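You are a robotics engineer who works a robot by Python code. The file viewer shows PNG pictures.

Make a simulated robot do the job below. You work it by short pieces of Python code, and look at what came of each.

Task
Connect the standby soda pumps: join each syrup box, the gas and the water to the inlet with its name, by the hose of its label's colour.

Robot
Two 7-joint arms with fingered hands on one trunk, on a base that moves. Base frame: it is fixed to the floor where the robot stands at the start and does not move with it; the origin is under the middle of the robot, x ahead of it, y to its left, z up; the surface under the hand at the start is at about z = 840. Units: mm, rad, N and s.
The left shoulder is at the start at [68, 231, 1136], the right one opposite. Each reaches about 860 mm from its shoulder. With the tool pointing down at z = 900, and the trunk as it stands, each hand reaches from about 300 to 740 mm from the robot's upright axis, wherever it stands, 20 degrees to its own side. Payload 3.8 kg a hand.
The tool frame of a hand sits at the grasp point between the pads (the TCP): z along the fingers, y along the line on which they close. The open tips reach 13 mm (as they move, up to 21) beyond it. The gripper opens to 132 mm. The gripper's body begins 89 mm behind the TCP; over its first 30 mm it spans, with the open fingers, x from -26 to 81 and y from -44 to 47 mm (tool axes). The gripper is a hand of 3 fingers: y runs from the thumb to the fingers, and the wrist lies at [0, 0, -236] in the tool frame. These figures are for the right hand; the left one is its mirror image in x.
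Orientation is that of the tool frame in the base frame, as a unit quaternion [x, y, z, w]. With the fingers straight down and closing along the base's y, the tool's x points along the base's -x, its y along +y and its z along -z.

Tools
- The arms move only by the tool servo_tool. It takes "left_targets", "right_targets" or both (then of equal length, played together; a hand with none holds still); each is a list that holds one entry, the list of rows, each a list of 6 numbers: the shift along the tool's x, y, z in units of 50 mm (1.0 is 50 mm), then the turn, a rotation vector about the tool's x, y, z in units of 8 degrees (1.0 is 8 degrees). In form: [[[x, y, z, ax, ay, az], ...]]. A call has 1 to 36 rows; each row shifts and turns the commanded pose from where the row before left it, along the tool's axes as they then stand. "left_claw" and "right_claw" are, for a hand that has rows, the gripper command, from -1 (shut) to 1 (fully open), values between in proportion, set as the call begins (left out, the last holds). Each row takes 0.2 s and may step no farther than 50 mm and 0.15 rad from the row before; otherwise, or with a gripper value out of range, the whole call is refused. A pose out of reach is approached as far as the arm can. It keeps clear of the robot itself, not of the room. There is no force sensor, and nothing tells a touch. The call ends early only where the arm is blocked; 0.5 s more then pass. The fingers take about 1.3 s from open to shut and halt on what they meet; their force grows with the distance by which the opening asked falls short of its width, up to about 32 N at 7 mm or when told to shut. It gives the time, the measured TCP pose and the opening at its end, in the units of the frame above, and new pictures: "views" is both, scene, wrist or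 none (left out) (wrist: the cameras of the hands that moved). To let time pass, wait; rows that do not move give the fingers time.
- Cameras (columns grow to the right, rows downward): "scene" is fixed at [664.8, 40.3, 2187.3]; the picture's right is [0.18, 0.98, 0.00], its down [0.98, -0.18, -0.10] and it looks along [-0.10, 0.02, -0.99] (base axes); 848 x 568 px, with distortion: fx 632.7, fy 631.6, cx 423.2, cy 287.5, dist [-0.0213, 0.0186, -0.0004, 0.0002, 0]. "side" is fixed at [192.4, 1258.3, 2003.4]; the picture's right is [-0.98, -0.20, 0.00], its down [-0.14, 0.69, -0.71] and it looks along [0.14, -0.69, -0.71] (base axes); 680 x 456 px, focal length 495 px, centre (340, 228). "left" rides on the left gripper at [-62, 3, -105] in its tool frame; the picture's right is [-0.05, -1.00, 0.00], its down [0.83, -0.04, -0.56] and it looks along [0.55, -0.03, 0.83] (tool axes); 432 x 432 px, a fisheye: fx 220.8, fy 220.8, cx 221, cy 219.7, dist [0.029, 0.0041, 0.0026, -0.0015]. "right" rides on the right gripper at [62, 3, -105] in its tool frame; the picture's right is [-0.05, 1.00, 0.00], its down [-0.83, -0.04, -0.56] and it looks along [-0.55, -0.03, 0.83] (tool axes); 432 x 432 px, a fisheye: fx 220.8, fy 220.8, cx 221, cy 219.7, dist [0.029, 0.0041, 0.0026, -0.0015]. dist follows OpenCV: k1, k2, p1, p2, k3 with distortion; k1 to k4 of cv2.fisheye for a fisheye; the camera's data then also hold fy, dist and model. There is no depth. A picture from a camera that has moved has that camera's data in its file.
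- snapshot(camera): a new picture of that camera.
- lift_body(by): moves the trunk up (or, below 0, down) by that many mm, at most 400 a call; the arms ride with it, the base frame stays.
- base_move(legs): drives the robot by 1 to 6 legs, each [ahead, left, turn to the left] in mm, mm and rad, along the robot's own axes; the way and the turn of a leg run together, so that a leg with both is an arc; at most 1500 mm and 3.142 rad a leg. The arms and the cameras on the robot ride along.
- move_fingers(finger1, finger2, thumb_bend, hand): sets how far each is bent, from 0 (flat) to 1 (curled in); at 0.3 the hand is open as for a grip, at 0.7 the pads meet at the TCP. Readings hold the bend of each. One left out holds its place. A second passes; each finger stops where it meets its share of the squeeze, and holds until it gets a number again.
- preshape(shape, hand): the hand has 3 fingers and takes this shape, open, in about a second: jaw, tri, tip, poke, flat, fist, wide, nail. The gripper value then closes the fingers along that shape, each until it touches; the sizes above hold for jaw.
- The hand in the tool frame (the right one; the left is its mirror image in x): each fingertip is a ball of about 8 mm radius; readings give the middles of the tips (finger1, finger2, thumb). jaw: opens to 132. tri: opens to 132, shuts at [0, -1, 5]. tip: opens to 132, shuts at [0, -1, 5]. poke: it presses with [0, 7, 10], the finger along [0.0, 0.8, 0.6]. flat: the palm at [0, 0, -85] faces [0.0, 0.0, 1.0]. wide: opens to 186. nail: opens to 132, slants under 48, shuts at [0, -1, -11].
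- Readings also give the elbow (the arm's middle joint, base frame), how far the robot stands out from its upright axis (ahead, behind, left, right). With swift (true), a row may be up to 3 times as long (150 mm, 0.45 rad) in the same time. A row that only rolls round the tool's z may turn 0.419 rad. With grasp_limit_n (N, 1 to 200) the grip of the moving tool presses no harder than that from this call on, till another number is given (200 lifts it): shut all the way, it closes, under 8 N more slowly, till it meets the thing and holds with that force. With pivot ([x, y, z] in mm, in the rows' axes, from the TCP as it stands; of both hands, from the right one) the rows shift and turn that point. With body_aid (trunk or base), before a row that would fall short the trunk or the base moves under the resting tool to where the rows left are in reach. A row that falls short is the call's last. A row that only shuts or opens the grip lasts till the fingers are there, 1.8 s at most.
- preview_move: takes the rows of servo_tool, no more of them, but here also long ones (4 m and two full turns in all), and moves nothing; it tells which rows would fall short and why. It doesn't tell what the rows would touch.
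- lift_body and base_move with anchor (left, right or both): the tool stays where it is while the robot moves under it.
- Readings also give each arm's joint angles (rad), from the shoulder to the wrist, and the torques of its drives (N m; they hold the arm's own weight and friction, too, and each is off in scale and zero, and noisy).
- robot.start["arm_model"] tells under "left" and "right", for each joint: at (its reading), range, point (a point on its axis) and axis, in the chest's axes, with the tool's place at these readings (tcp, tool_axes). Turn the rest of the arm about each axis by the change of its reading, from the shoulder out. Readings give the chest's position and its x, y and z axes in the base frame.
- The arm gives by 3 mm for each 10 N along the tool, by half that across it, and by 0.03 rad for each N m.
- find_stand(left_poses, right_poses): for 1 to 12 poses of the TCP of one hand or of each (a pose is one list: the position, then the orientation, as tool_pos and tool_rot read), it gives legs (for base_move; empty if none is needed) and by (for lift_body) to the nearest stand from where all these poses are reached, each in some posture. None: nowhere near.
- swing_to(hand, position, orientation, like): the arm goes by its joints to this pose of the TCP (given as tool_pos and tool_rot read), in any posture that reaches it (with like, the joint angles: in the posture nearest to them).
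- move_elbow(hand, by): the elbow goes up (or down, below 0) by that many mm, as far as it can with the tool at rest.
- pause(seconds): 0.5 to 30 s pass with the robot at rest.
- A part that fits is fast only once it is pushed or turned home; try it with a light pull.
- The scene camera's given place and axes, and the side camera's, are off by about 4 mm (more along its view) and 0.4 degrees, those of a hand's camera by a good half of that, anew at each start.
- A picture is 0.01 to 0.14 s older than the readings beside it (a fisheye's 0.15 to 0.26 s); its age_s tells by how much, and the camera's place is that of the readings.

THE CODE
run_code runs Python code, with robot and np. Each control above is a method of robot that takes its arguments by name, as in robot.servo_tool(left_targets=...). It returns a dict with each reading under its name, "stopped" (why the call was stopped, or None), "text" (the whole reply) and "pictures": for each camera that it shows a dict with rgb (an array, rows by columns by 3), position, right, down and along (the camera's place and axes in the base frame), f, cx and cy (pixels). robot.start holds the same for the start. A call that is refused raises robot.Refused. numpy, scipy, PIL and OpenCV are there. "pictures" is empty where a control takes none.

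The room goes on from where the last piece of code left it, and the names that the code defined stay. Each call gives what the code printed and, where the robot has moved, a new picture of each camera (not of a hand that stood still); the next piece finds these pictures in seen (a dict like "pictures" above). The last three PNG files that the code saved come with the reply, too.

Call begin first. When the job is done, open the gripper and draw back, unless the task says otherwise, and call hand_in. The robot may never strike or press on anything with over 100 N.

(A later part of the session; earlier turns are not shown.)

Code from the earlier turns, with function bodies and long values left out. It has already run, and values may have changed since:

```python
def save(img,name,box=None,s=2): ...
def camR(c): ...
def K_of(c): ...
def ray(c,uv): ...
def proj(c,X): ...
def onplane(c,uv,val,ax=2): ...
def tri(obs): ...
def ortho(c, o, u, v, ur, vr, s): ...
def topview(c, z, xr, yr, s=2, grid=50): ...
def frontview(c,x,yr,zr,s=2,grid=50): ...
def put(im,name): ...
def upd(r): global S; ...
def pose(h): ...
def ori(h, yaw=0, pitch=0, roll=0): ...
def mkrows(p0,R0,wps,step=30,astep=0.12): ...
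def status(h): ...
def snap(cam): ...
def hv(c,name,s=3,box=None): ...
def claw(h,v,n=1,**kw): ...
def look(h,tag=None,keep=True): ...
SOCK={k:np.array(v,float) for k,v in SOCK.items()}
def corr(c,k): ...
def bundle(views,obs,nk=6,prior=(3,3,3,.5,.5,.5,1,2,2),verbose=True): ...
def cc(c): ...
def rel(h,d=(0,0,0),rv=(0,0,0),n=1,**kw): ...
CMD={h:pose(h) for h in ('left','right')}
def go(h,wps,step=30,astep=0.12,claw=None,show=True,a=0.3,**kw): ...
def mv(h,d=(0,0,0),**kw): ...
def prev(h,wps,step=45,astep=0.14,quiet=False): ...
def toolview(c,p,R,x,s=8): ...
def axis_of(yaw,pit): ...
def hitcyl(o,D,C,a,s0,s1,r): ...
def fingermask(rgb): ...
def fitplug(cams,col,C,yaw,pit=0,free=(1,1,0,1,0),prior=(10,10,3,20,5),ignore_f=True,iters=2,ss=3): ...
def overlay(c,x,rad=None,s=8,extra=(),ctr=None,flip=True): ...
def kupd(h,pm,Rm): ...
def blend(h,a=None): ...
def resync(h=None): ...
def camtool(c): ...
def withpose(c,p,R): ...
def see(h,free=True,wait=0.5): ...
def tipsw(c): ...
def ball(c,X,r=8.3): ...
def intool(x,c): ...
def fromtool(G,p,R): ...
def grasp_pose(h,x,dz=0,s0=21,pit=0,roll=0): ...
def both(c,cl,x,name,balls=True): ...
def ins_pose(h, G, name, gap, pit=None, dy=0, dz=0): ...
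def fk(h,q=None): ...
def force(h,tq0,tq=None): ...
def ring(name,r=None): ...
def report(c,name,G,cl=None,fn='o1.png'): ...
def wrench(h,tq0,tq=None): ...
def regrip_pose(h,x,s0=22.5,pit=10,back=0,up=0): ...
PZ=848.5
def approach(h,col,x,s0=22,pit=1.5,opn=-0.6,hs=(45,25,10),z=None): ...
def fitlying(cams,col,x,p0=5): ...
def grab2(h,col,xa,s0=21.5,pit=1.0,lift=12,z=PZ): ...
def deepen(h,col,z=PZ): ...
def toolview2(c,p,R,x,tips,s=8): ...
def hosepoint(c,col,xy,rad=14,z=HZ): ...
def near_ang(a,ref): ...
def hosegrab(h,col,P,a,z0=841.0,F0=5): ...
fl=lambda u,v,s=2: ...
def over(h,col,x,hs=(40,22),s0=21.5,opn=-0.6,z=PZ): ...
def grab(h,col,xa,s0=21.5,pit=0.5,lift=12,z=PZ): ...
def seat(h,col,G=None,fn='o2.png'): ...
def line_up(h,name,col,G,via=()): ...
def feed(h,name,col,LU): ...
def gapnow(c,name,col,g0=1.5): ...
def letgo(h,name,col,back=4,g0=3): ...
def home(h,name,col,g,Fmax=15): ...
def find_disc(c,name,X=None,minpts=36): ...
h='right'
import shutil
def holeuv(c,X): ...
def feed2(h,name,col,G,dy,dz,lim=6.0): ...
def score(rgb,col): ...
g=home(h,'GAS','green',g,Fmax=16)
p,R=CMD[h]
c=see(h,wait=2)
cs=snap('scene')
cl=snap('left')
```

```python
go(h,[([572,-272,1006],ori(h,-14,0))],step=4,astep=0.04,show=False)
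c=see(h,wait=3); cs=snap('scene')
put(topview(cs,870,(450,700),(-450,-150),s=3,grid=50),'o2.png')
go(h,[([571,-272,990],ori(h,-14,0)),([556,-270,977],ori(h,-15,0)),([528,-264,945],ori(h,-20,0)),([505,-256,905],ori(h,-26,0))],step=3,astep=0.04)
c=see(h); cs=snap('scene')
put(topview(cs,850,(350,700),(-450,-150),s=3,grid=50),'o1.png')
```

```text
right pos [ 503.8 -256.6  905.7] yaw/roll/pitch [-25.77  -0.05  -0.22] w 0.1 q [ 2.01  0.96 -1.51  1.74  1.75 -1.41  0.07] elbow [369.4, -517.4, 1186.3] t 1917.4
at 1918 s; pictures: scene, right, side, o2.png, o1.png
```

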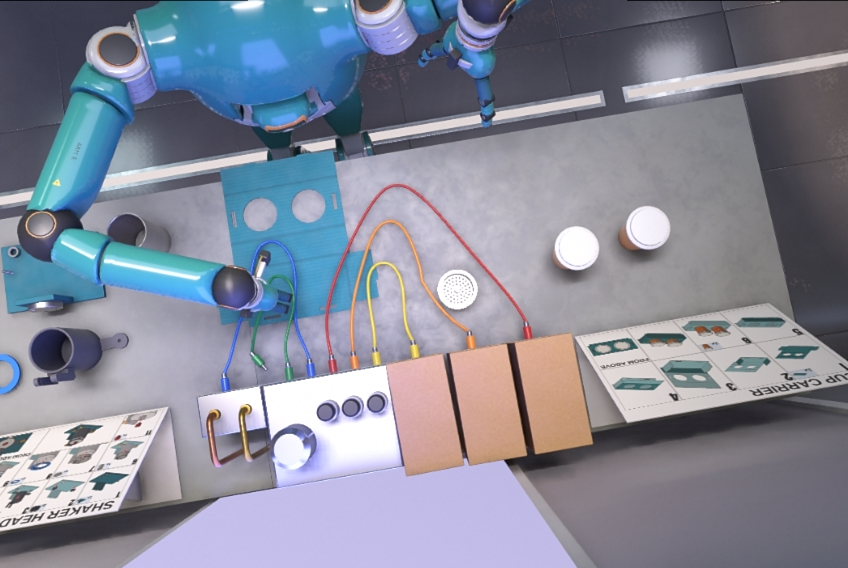

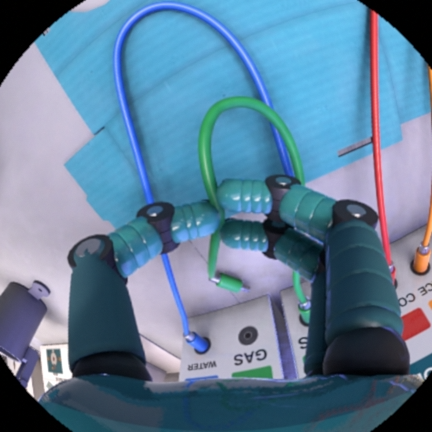

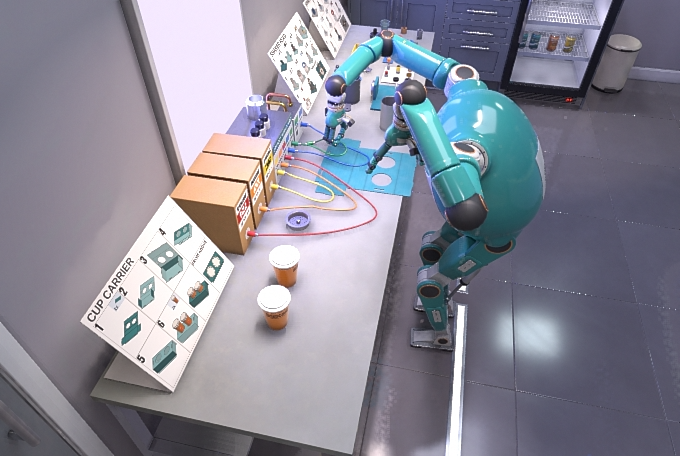

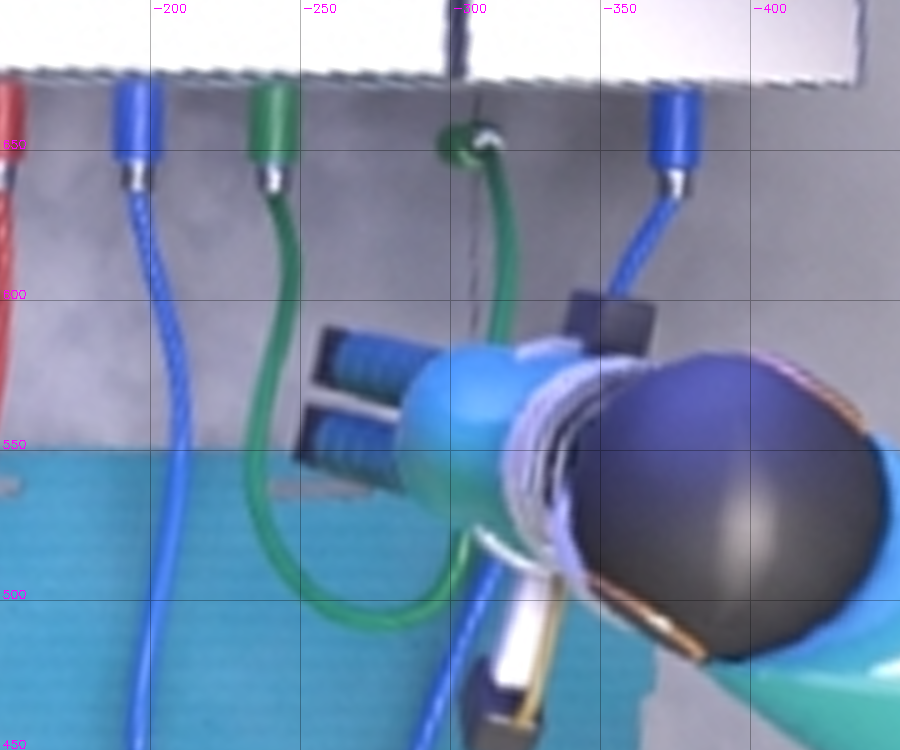

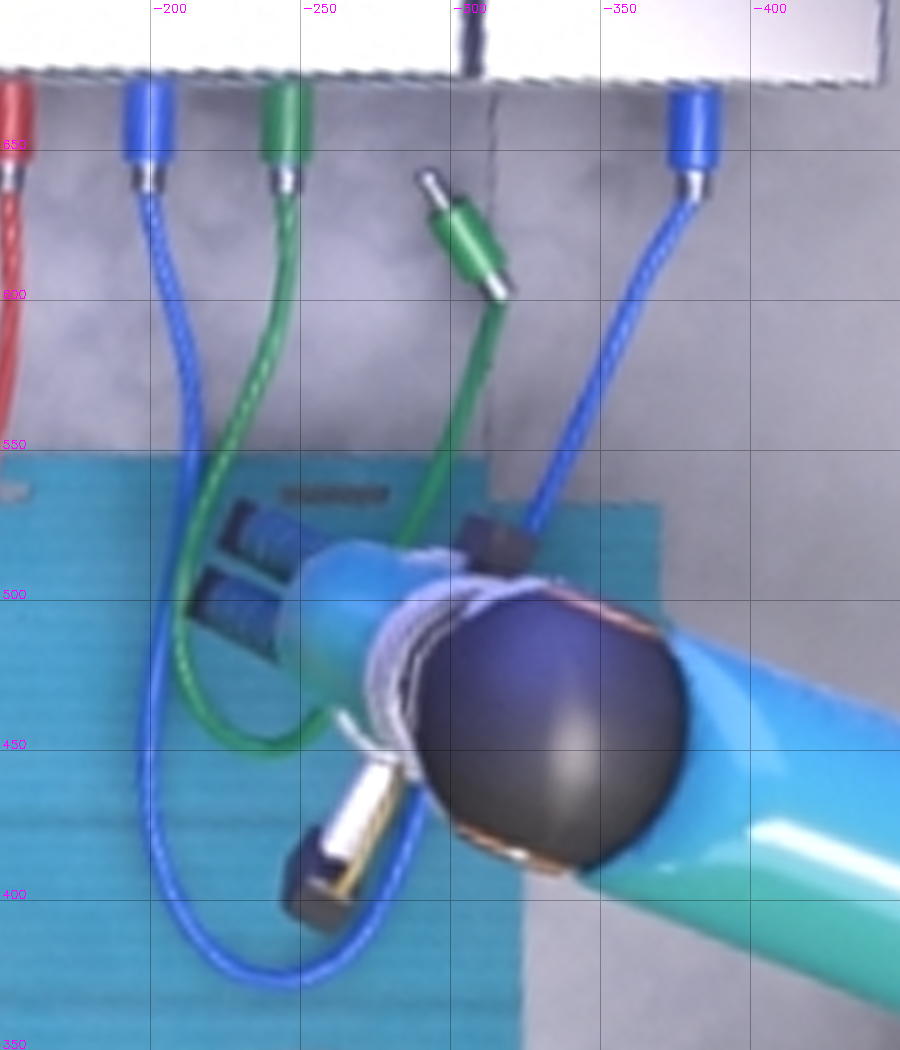

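```python
go(h,[([494,-245,875],ori(h,-29,0)),([489,-240,856],ori(h,-30,0))],step=3,astep=0.04,show=False)
cs=snap('scene'); put(topview(cs,850,(350,700),(-450,-150),s=3,grid=50),'o2.png')
claw(h,-0.7,n=5); mv(h,(0,0,20),step=5,show=False); mv(h,(20,-10,60),step=15,show=False)
upd(robot.preshape(shape='jaw',hand=h)); claw(h,-0.65,n=3)
go(h,[([595,-312,925],ori(h,20,0))],step=15)
c=see(h); put(topview(c,PZ,(520,690),(-400,-200),s=5,grid=10),'o1.png')
```

```text
right w 18.9 bend [0.7, 0.7, 0.53] tips [[11.7, 17.8, -10.8], [-12.3, 18.1, -11.2], [-0.1, -19.2, -13.0]]
right w 23.4 bend [0.63, 0.63, 0.62] tips [[11.7, 18.5, 4.0], [-12.3, 19.6, 5.5], [0.3, -20.0, 4.5]]
right pos [ 597.2 -311.2  925.2] yaw/roll/pitch [20.04  0.09  0.13] w 23.7 q [ 1.96  0.93 -1.42  1.35  1.74 -1.52 -1.08] elbow [373.3, -512.4, 1171.2] t 1932.7
at 1933 s; pictures: scene, right, side, o2.png, o1.png
```

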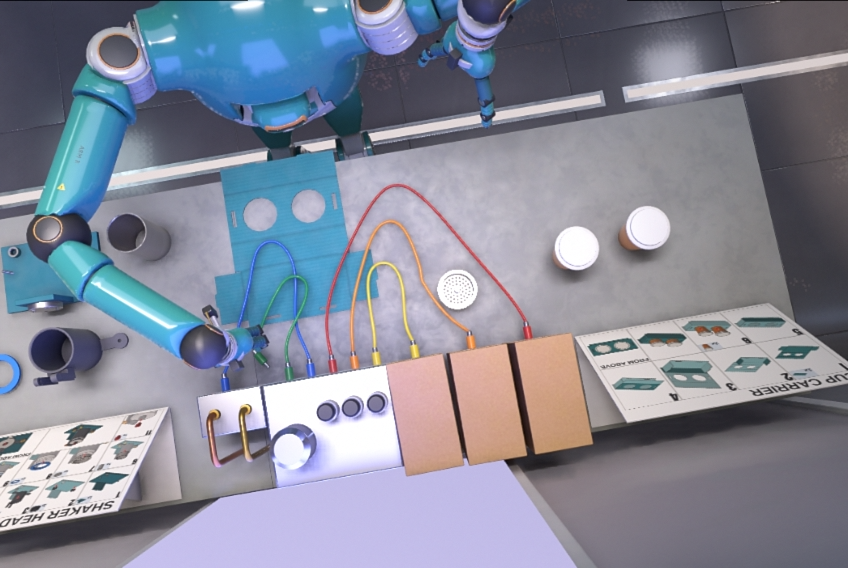

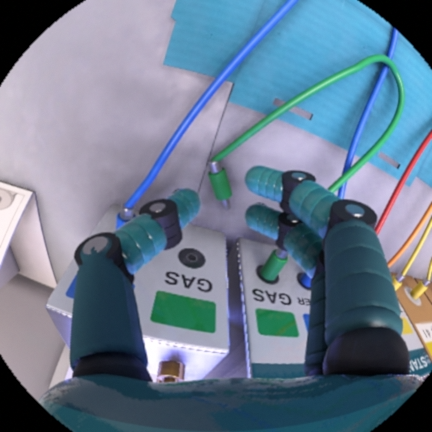

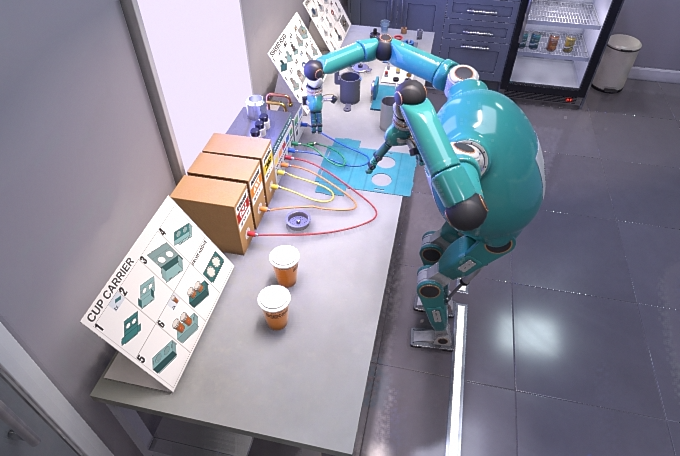

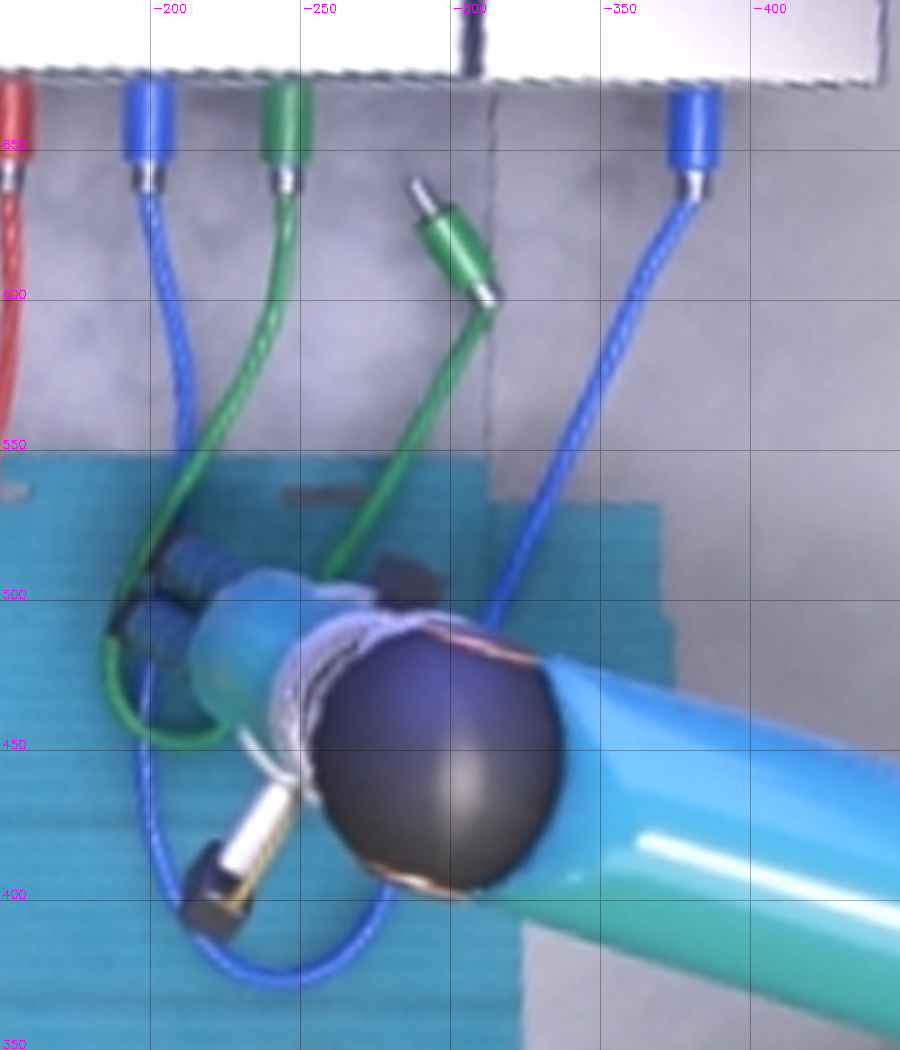

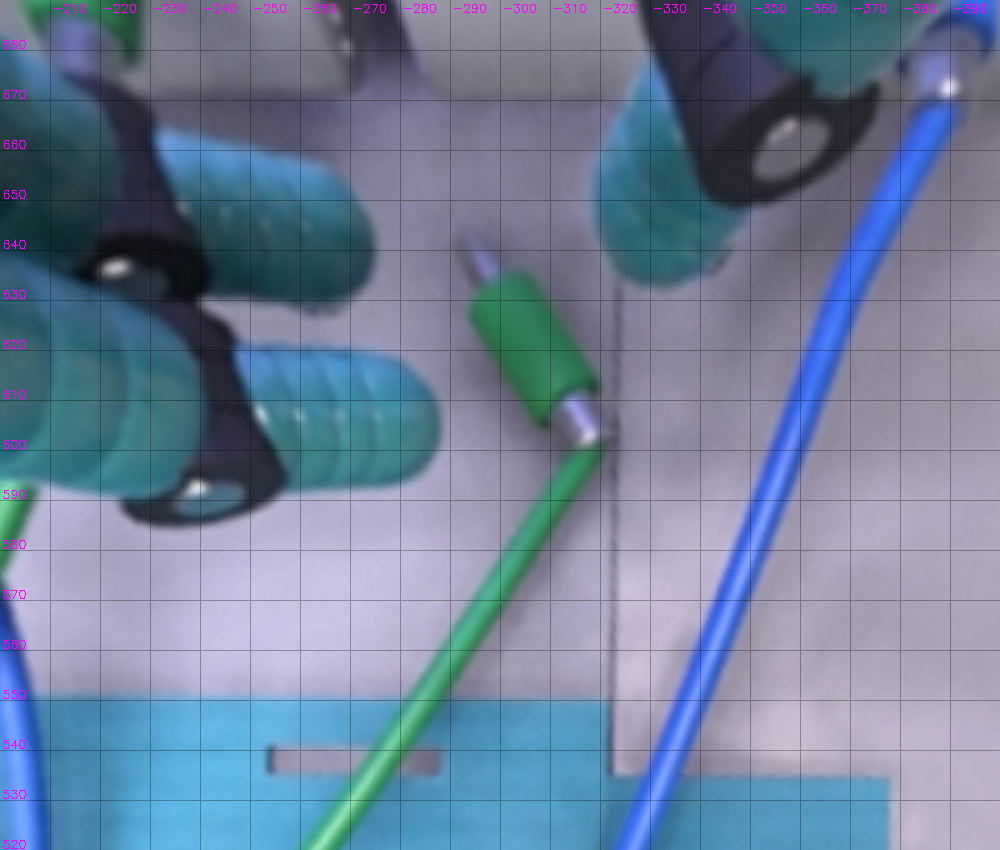

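```python
wp=[([600,-312,917],ori(h,-59,15))]
if prev(h,wp):
    go(h,wp,step=15,show=False); c1=see(h)
    x1=fitplug([c1],'green',[620,-306,PZ],31,0); print(x1)
    go(h,[([605,-314,917],ori(h,31,0))],step=15,show=False)
    x=x1.copy()
    for dz in (40,22):
        go(h,[grasp_pose(h,np.r_[x[:2],PZ,x[3],0],dz,21,1)],claw=-0.68,step=8,show=False); c0=see(h); x=fitplug([c0],'green',np.r_[x[:2],PZ],x[3],0); print(x)
    x0=x
    put(overlay(c0,x0,extra=[ball(c0,t) for t in tipsw(c0)],ctr=x0[:3]),'o1.png')
    x1=fitplug([c1],'green',x1[:3],x0[3],0,free=(1,1,0,0,1),prior=(10,10,5,20,15)); print(x1)
    put(overlay(c1,x1,ctr=x1[:3]),'o2.png')
```

```text
10 rows: every row is in reach
[ 618.77 -307.16  848.5    32.76    0.  ]
[ 619.99 -306.78  848.5    32.3     0.  ]
[ 619.88 -306.5   848.5    32.13    0.  ]
[ 618.76 -307.16  848.5    32.13   -0.13]
at 1943 s; pictures: scene, right, side, o1.png, o2.png
```

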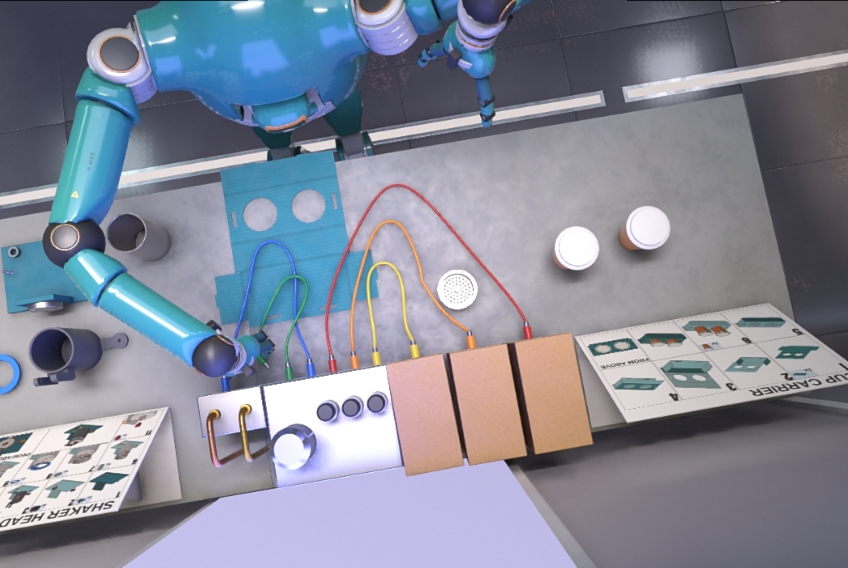

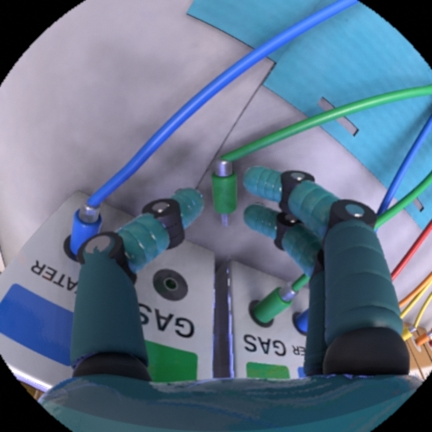

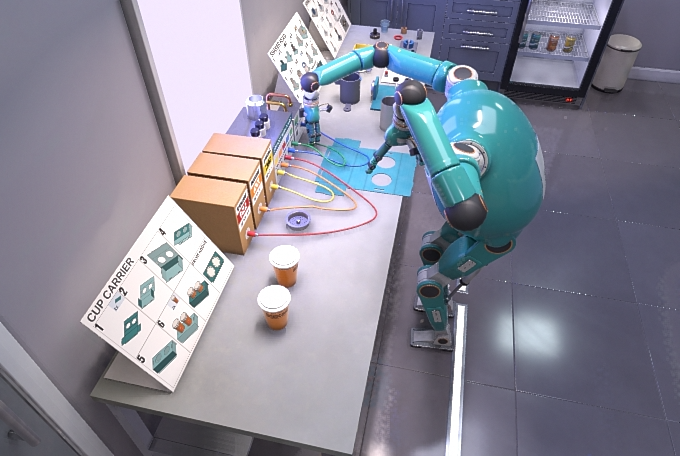

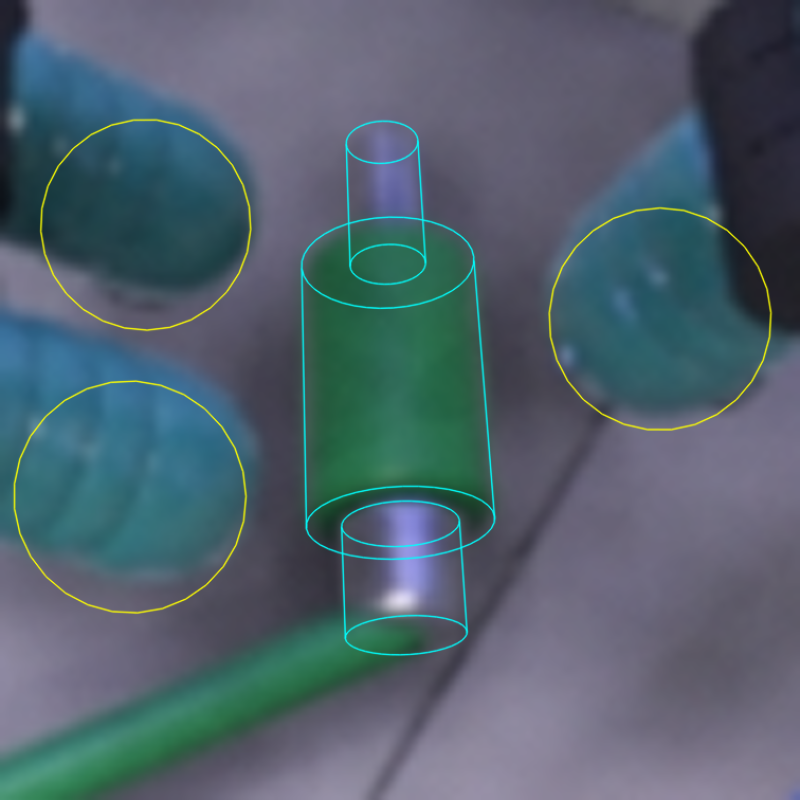

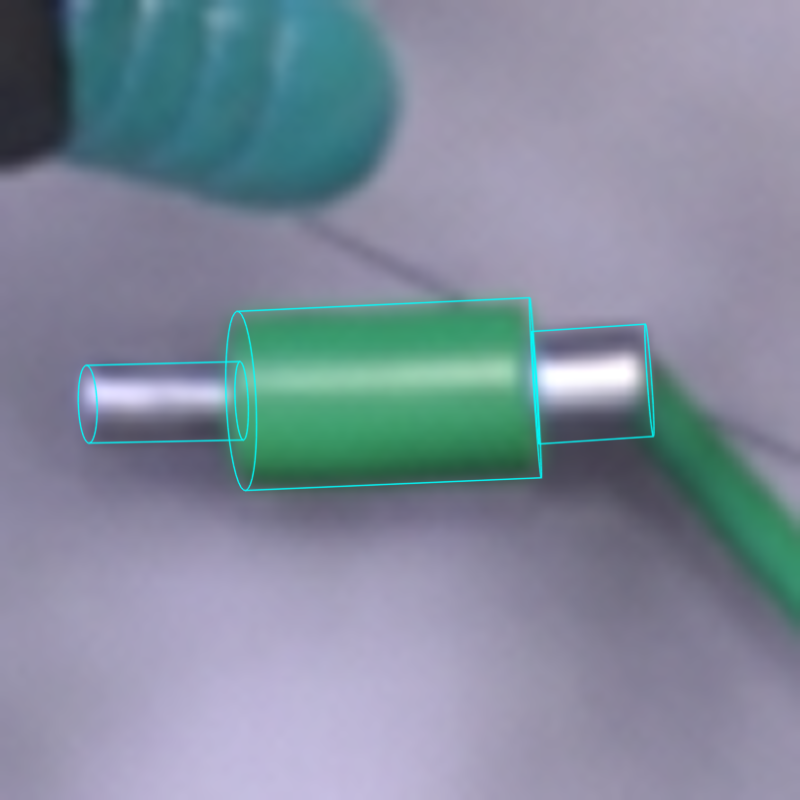

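```python
import inspect
print(x0)
status(h)
```

```text
[ 619.88 -306.5   848.5    32.13    0.  ]
right pos [ 614.8 -309.9  876.7] yaw/roll/pitch [32.27  0.08  0.98] w 20.9 q [ 1.9   0.88 -1.46  1.27  1.71 -1.42 -1.34] elbow [378.9, -504.1, 1144.5] t 1942.7
at 1943 s; pictures: none, as the robot has not moved
```

```python
G=grab(h,'green',x0,s0=20.8)
print(G)
status(h)
```

```text
down -2 F [-0.26  0.53 -4.35] z 854.7
right w 10.3 bend [0.69, 0.67, 0.66] tips [[11.5, 10.4, 5.6], [-12.6, 13.1, 4.5], [-0.8, -15.7, 4.5]]
right w 10.1 bend [0.69, 0.67, 0.66] tips [[11.5, 10.4, 5.6], [-12.4, 12.2, 4.6], [0.0, -15.1, 3.5]]
seat [-7.19 -1.45  6.19] yaw in hand -1.5 pitch used/free 1.1 -5.7 tips y [ 10.4  12.2 -15.1]
(array([-7.19, -1.45,  6.19]), array([-1.  ,  0.03, -0.01]))
right pos [ 613.3 -311.   865.2] yaw/roll/pitch [32.27  0.12  0.39] w 10.0 q [ 1.88  0.86 -1.46  1.25  1.69 -1.42 -1.34] elbow [385.1, -504.1, 1141.1] t 1951.6
at 1952 s; pictures: scene, right, side, o2.png
```

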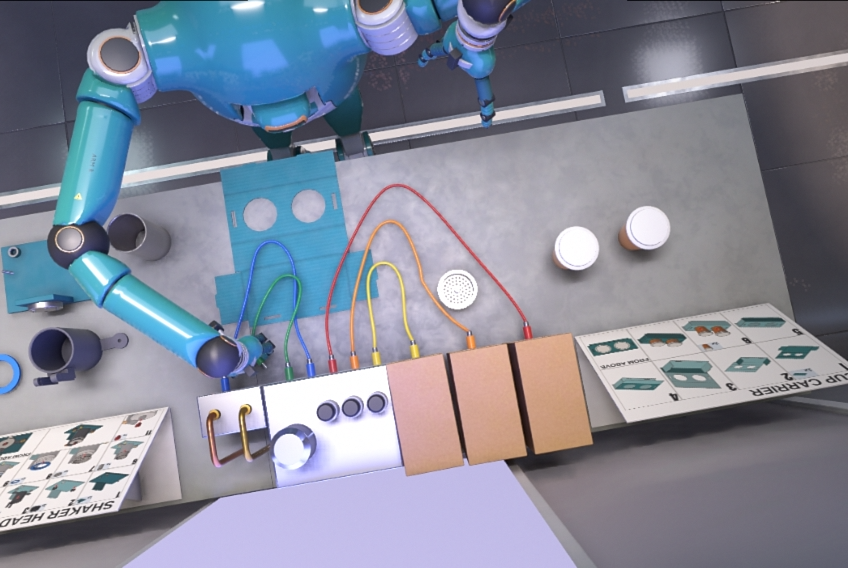

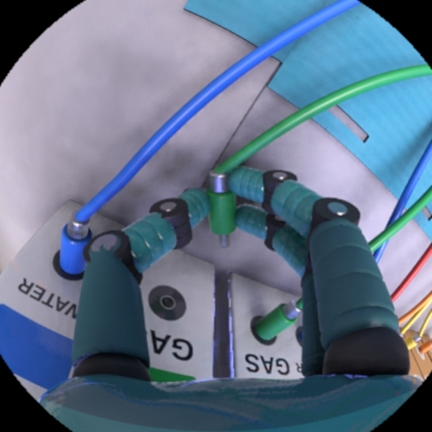

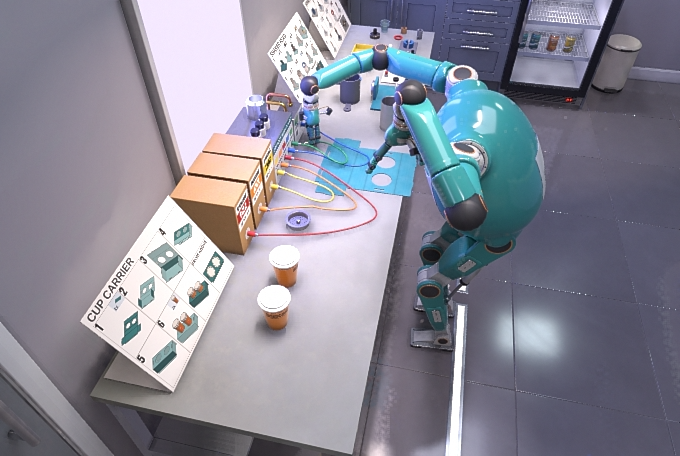

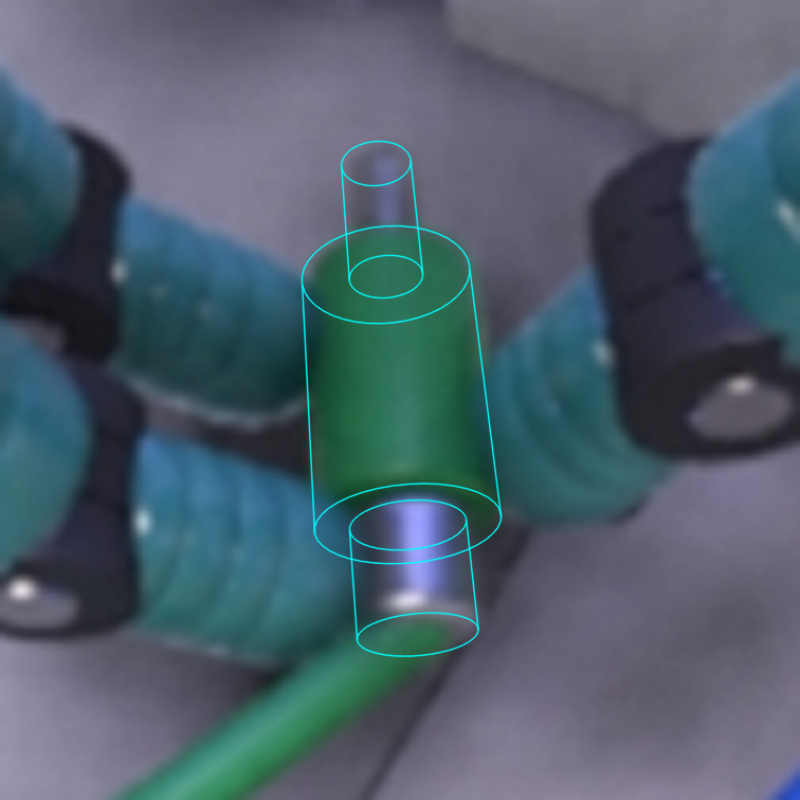

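```python
p,R=CMD[h]
tgt=ins_pose(h,G,'oGAS',20,pit=0)
print(tgt[0], p)
go(h,[([p[0],p[1],897],R), tgt],step=8,astep=0.07)
c=see(h); report(c,'oGAS',G)
save(c['rgb'][::-1,::-1][150:280,150:280].copy(),'o2.png',s=7)
print(c['tips'])
```

```text
[ 619.74 -313.74  896.92] [ 613.92 -310.23  864.3 ]
right pos [ 619.9 -315.6  897.1] yaw/roll/pitch [-2.52 -0.23 -0.22] w 9.8 q [ 1.94  0.86 -1.46  1.2   1.73 -1.48 -0.77] elbow [383.4, -496.4, 1154.9] t 1954.8
[[ 11.5  10.4   5.6]
 [-12.4  12.2   4.6]
 [  0.  -15.1   3.5]]
at 1955 s; pictures: scene, right, side, o1.png, o2.png
```

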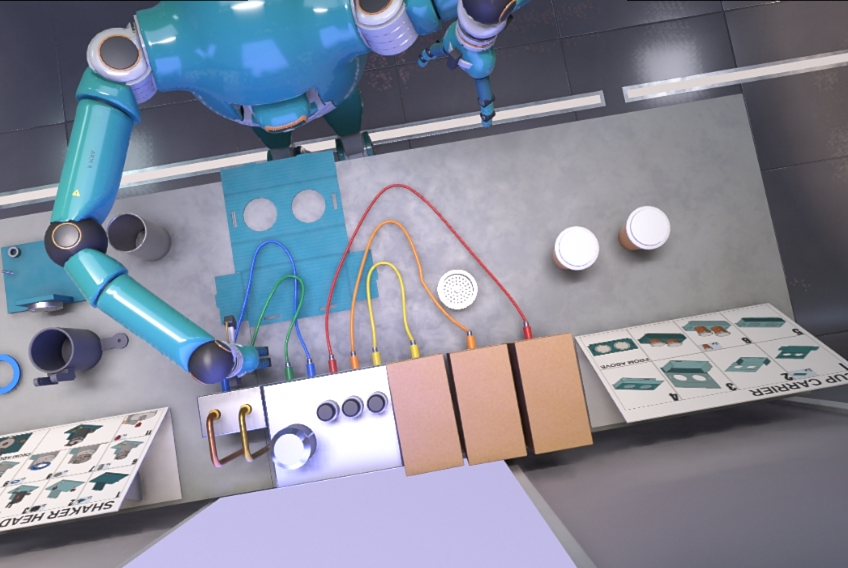

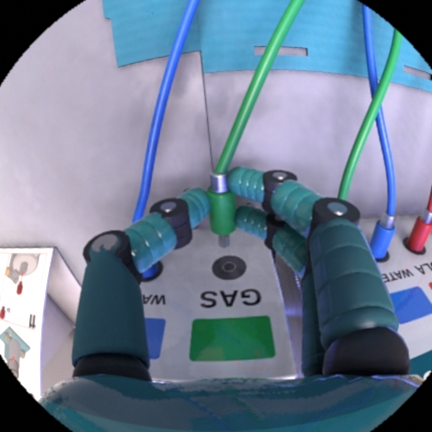

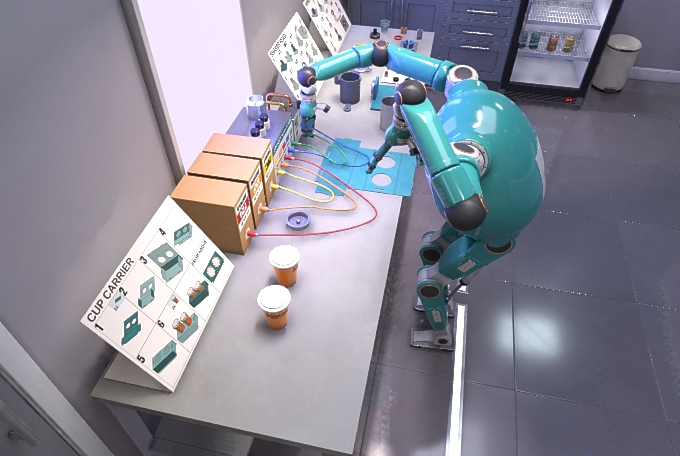

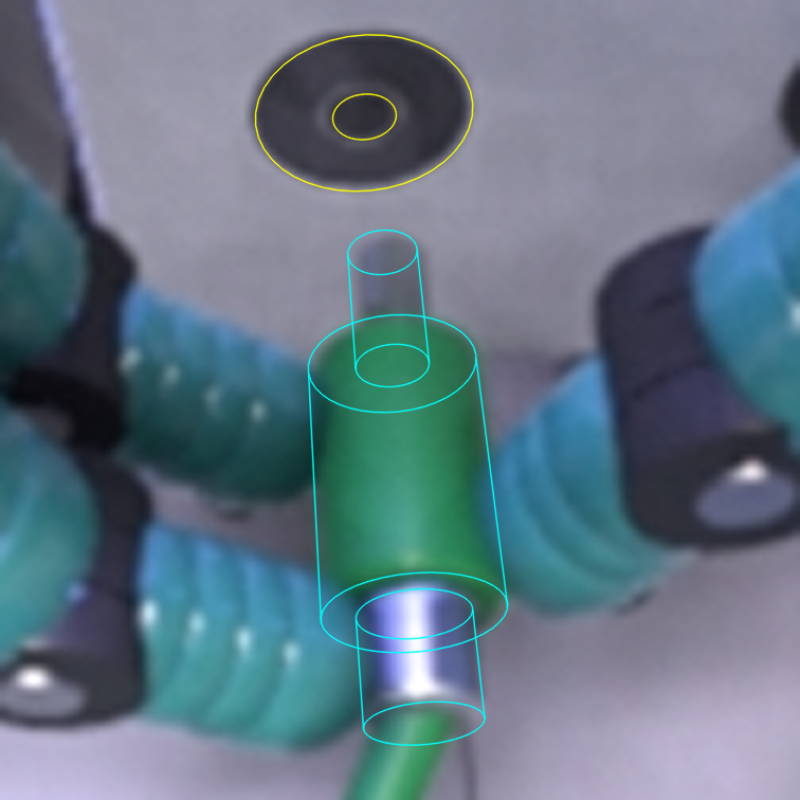

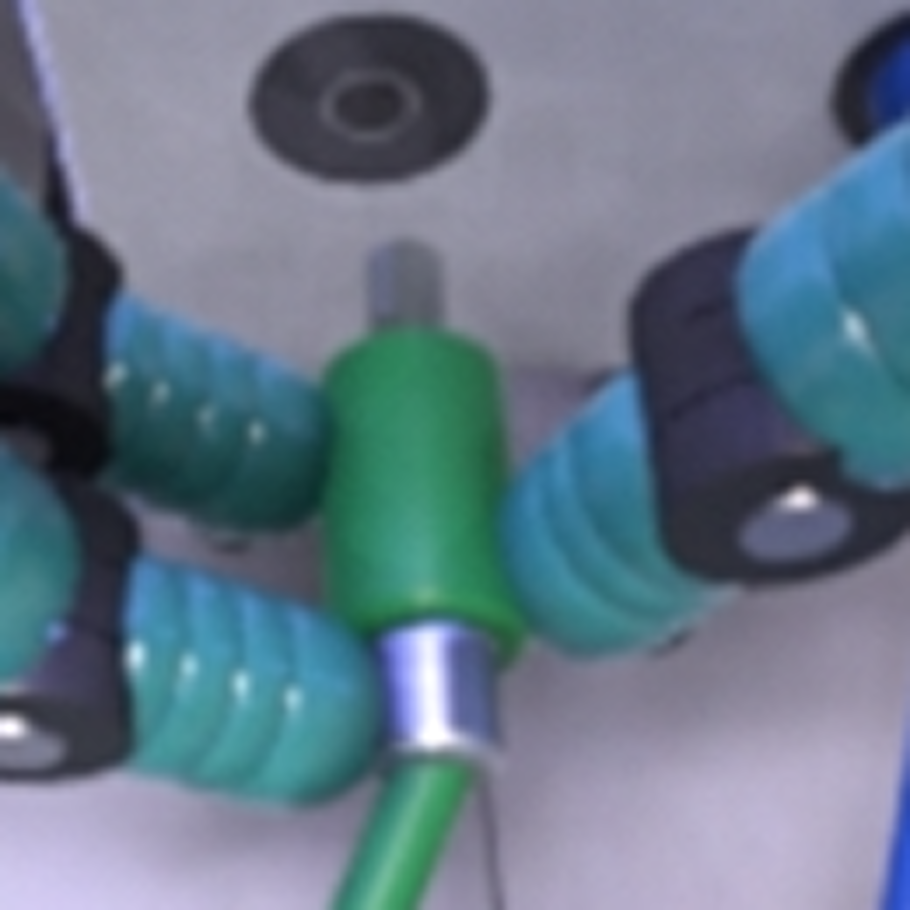

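```python
go(h,[ins_pose(h,G,'oGAS',5,pit=0,dz=0.2)],step=4,a=0)
c=see(h); report(c,'oGAS',G)
save(c['rgb'][::-1,::-1][140:240,160:260].copy(),'o2.png',s=8)
print(find_disc(c,'oGAS',minpts=14)[1]-SOCK['oGAS'])
```

```text
right pos [ 634.5 -313.6  897.1] yaw/roll/pitch [-2.29 -0.23 -0.11] w 9.8 q [ 1.94  0.82 -1.46  1.1   1.73 -1.5  -0.83] elbow [387.2, -480.0, 1153.9] t 1956.5
[ 0.   -0.16  1.73]
at 1957 s; pictures: scene, right, side, o1.png, o2.png
```

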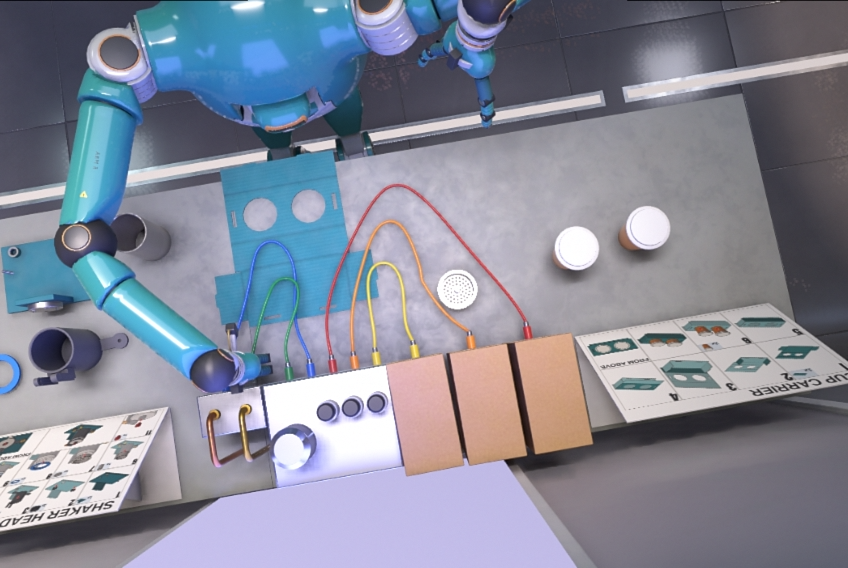

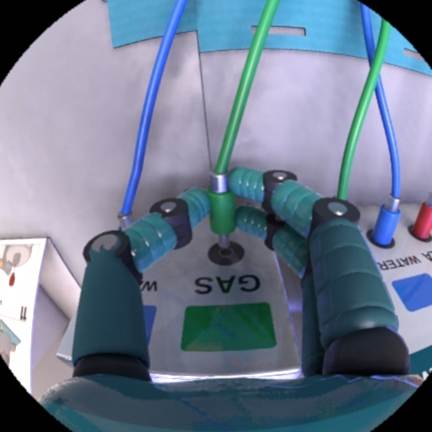

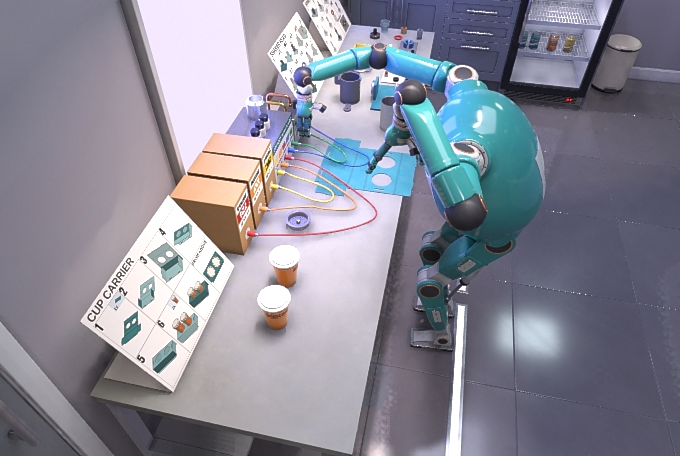

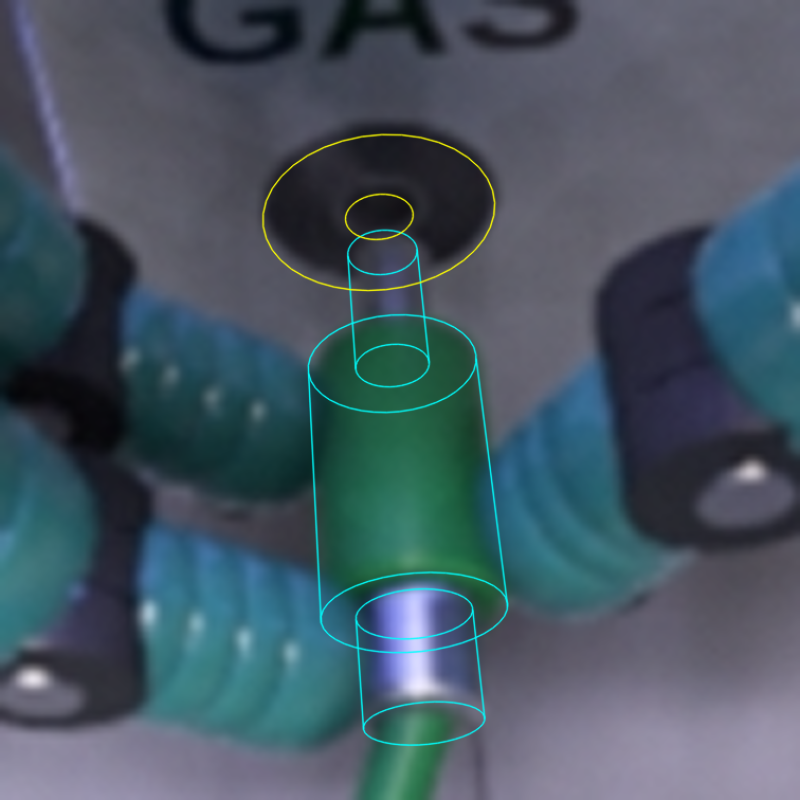

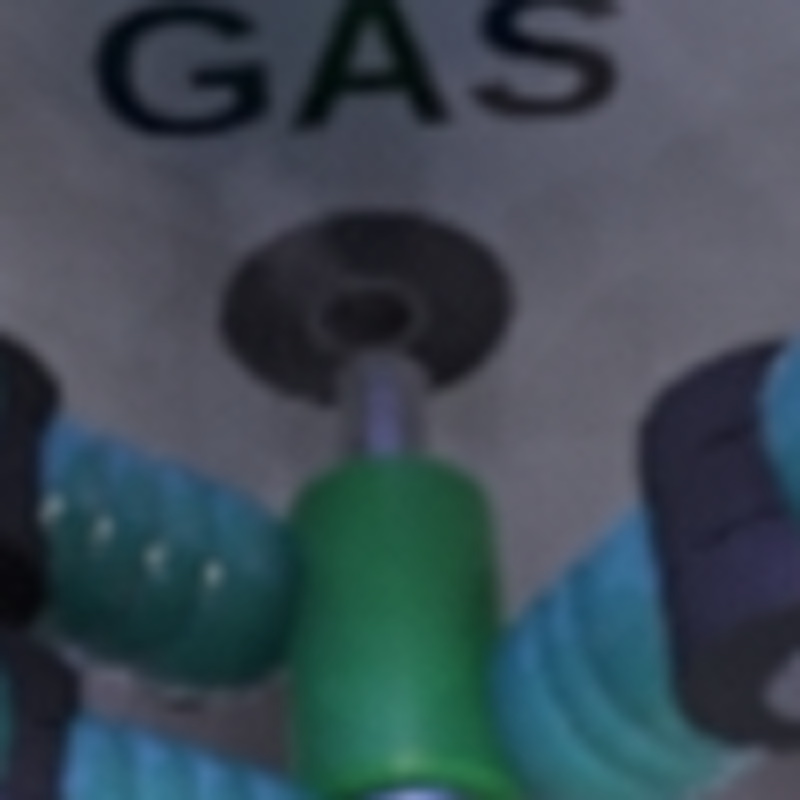

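```python
r=feed2(h,'oGAS','green',G,0.1,0.5)
print(r)
```

```text
1 F [-0.08 -0.15  0.18] dev [-1.54  0.98 -1.17]
-2 F [ 0.22 -0.24  0.52] dev [-0.12  0.43 -1.08]
-4 F [ 1.82 -2.25  0.58] dev [-0.31 -0.44 -0.19]
-6 F [ 3.82 -2.31  1.  ] dev [-0.81  0.21 -0.  ]
-8 F [ 2.35 -2.06 -0.54] dev [ 0.15 -0.32  0.33]
-10 F [ 4.04 -2.29  0.13] dev [-1.39  0.07  0.13]
-12 F [ 6.26 -2.52  0.04] dev [-2.69  0.61 -0.77]
-14 F [ 8.14 -2.76  0.6 ] dev [-4.07  0.4  -0.29]
-16 F [10.47 -2.51  1.19] dev [-5.33  1.2   0.14]
(-16, 5, array([10.47, -2.51,  1.19]))
at 1967 s; pictures: scene, right, side, o1.png, o2.png
```

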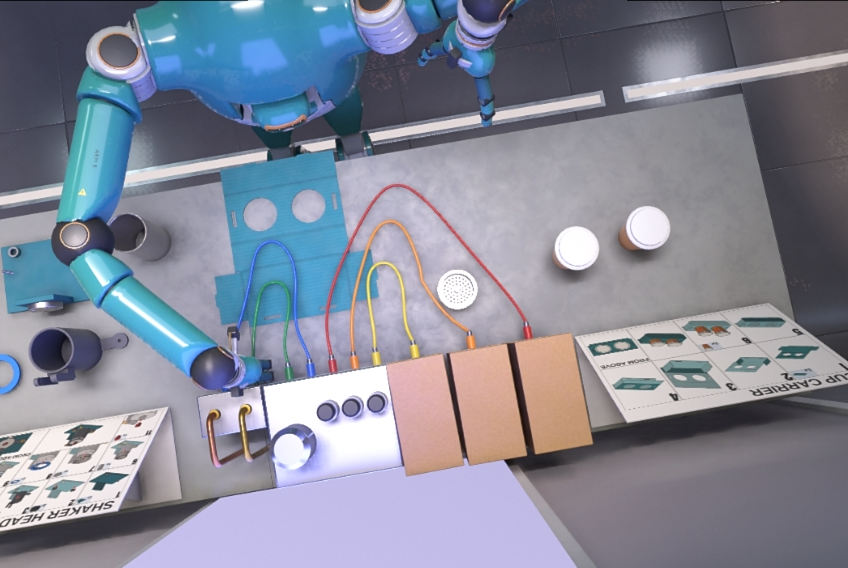

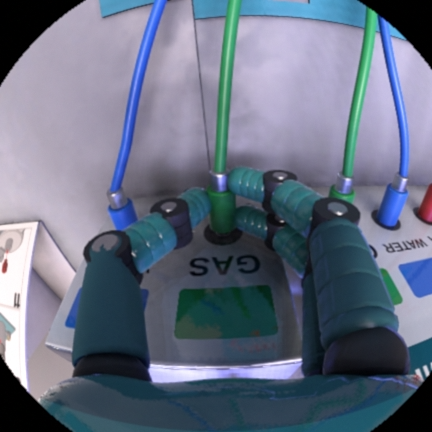

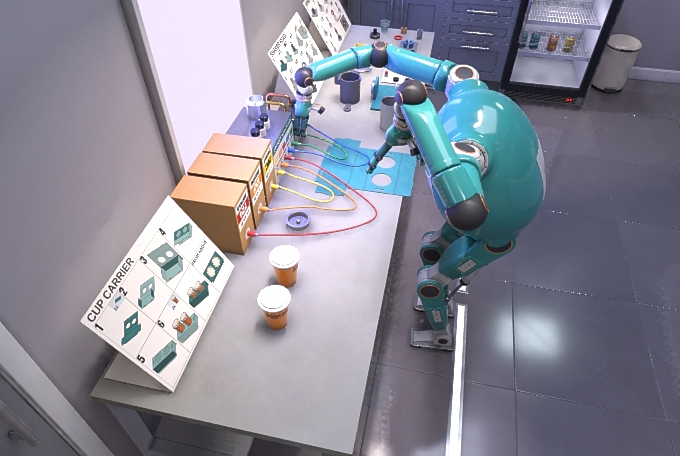

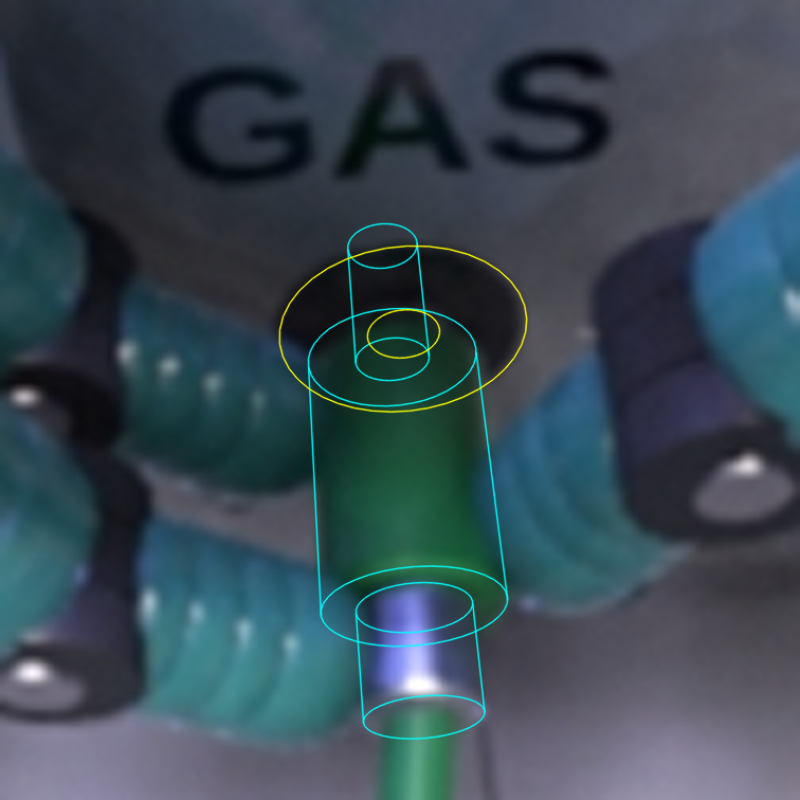

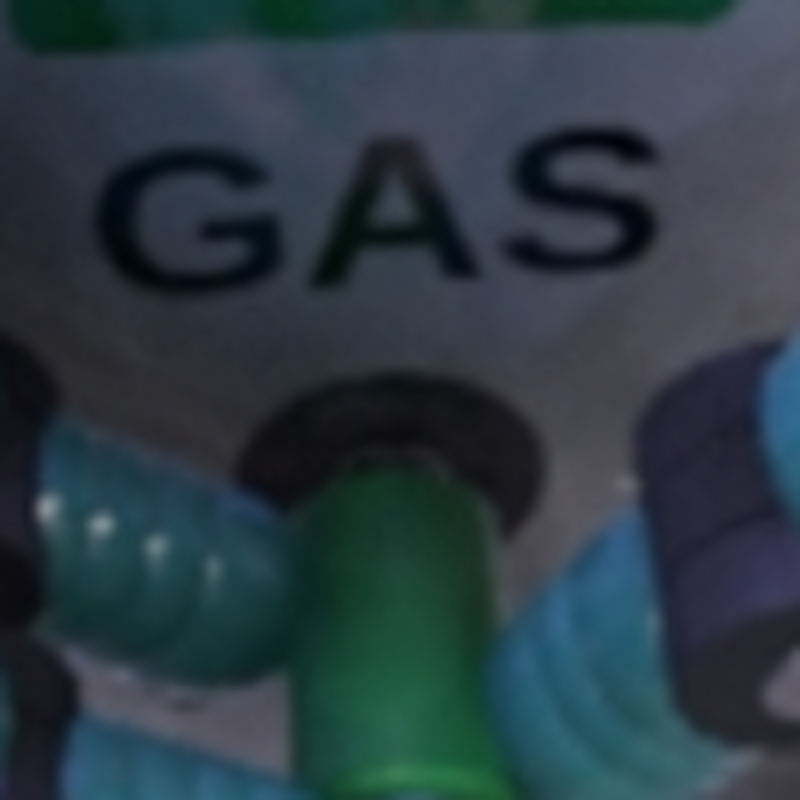

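```python
g=letgo(h,'oGAS','green',g0=5)
```

```text
right w 24.5 bend [0.62, 0.63, 0.63] tips [[12.0, 20.6, 5.4], [-12.0, 19.8, 5.2], [-0.3, -20.5, 4.4]]
gap (4.8, True) [ 656.05 -315.74  891.74   -1.86    0.  ] [ 0.   -0.09  0.74]
at 1972 s; pictures: scene, right, side, o1.png
```

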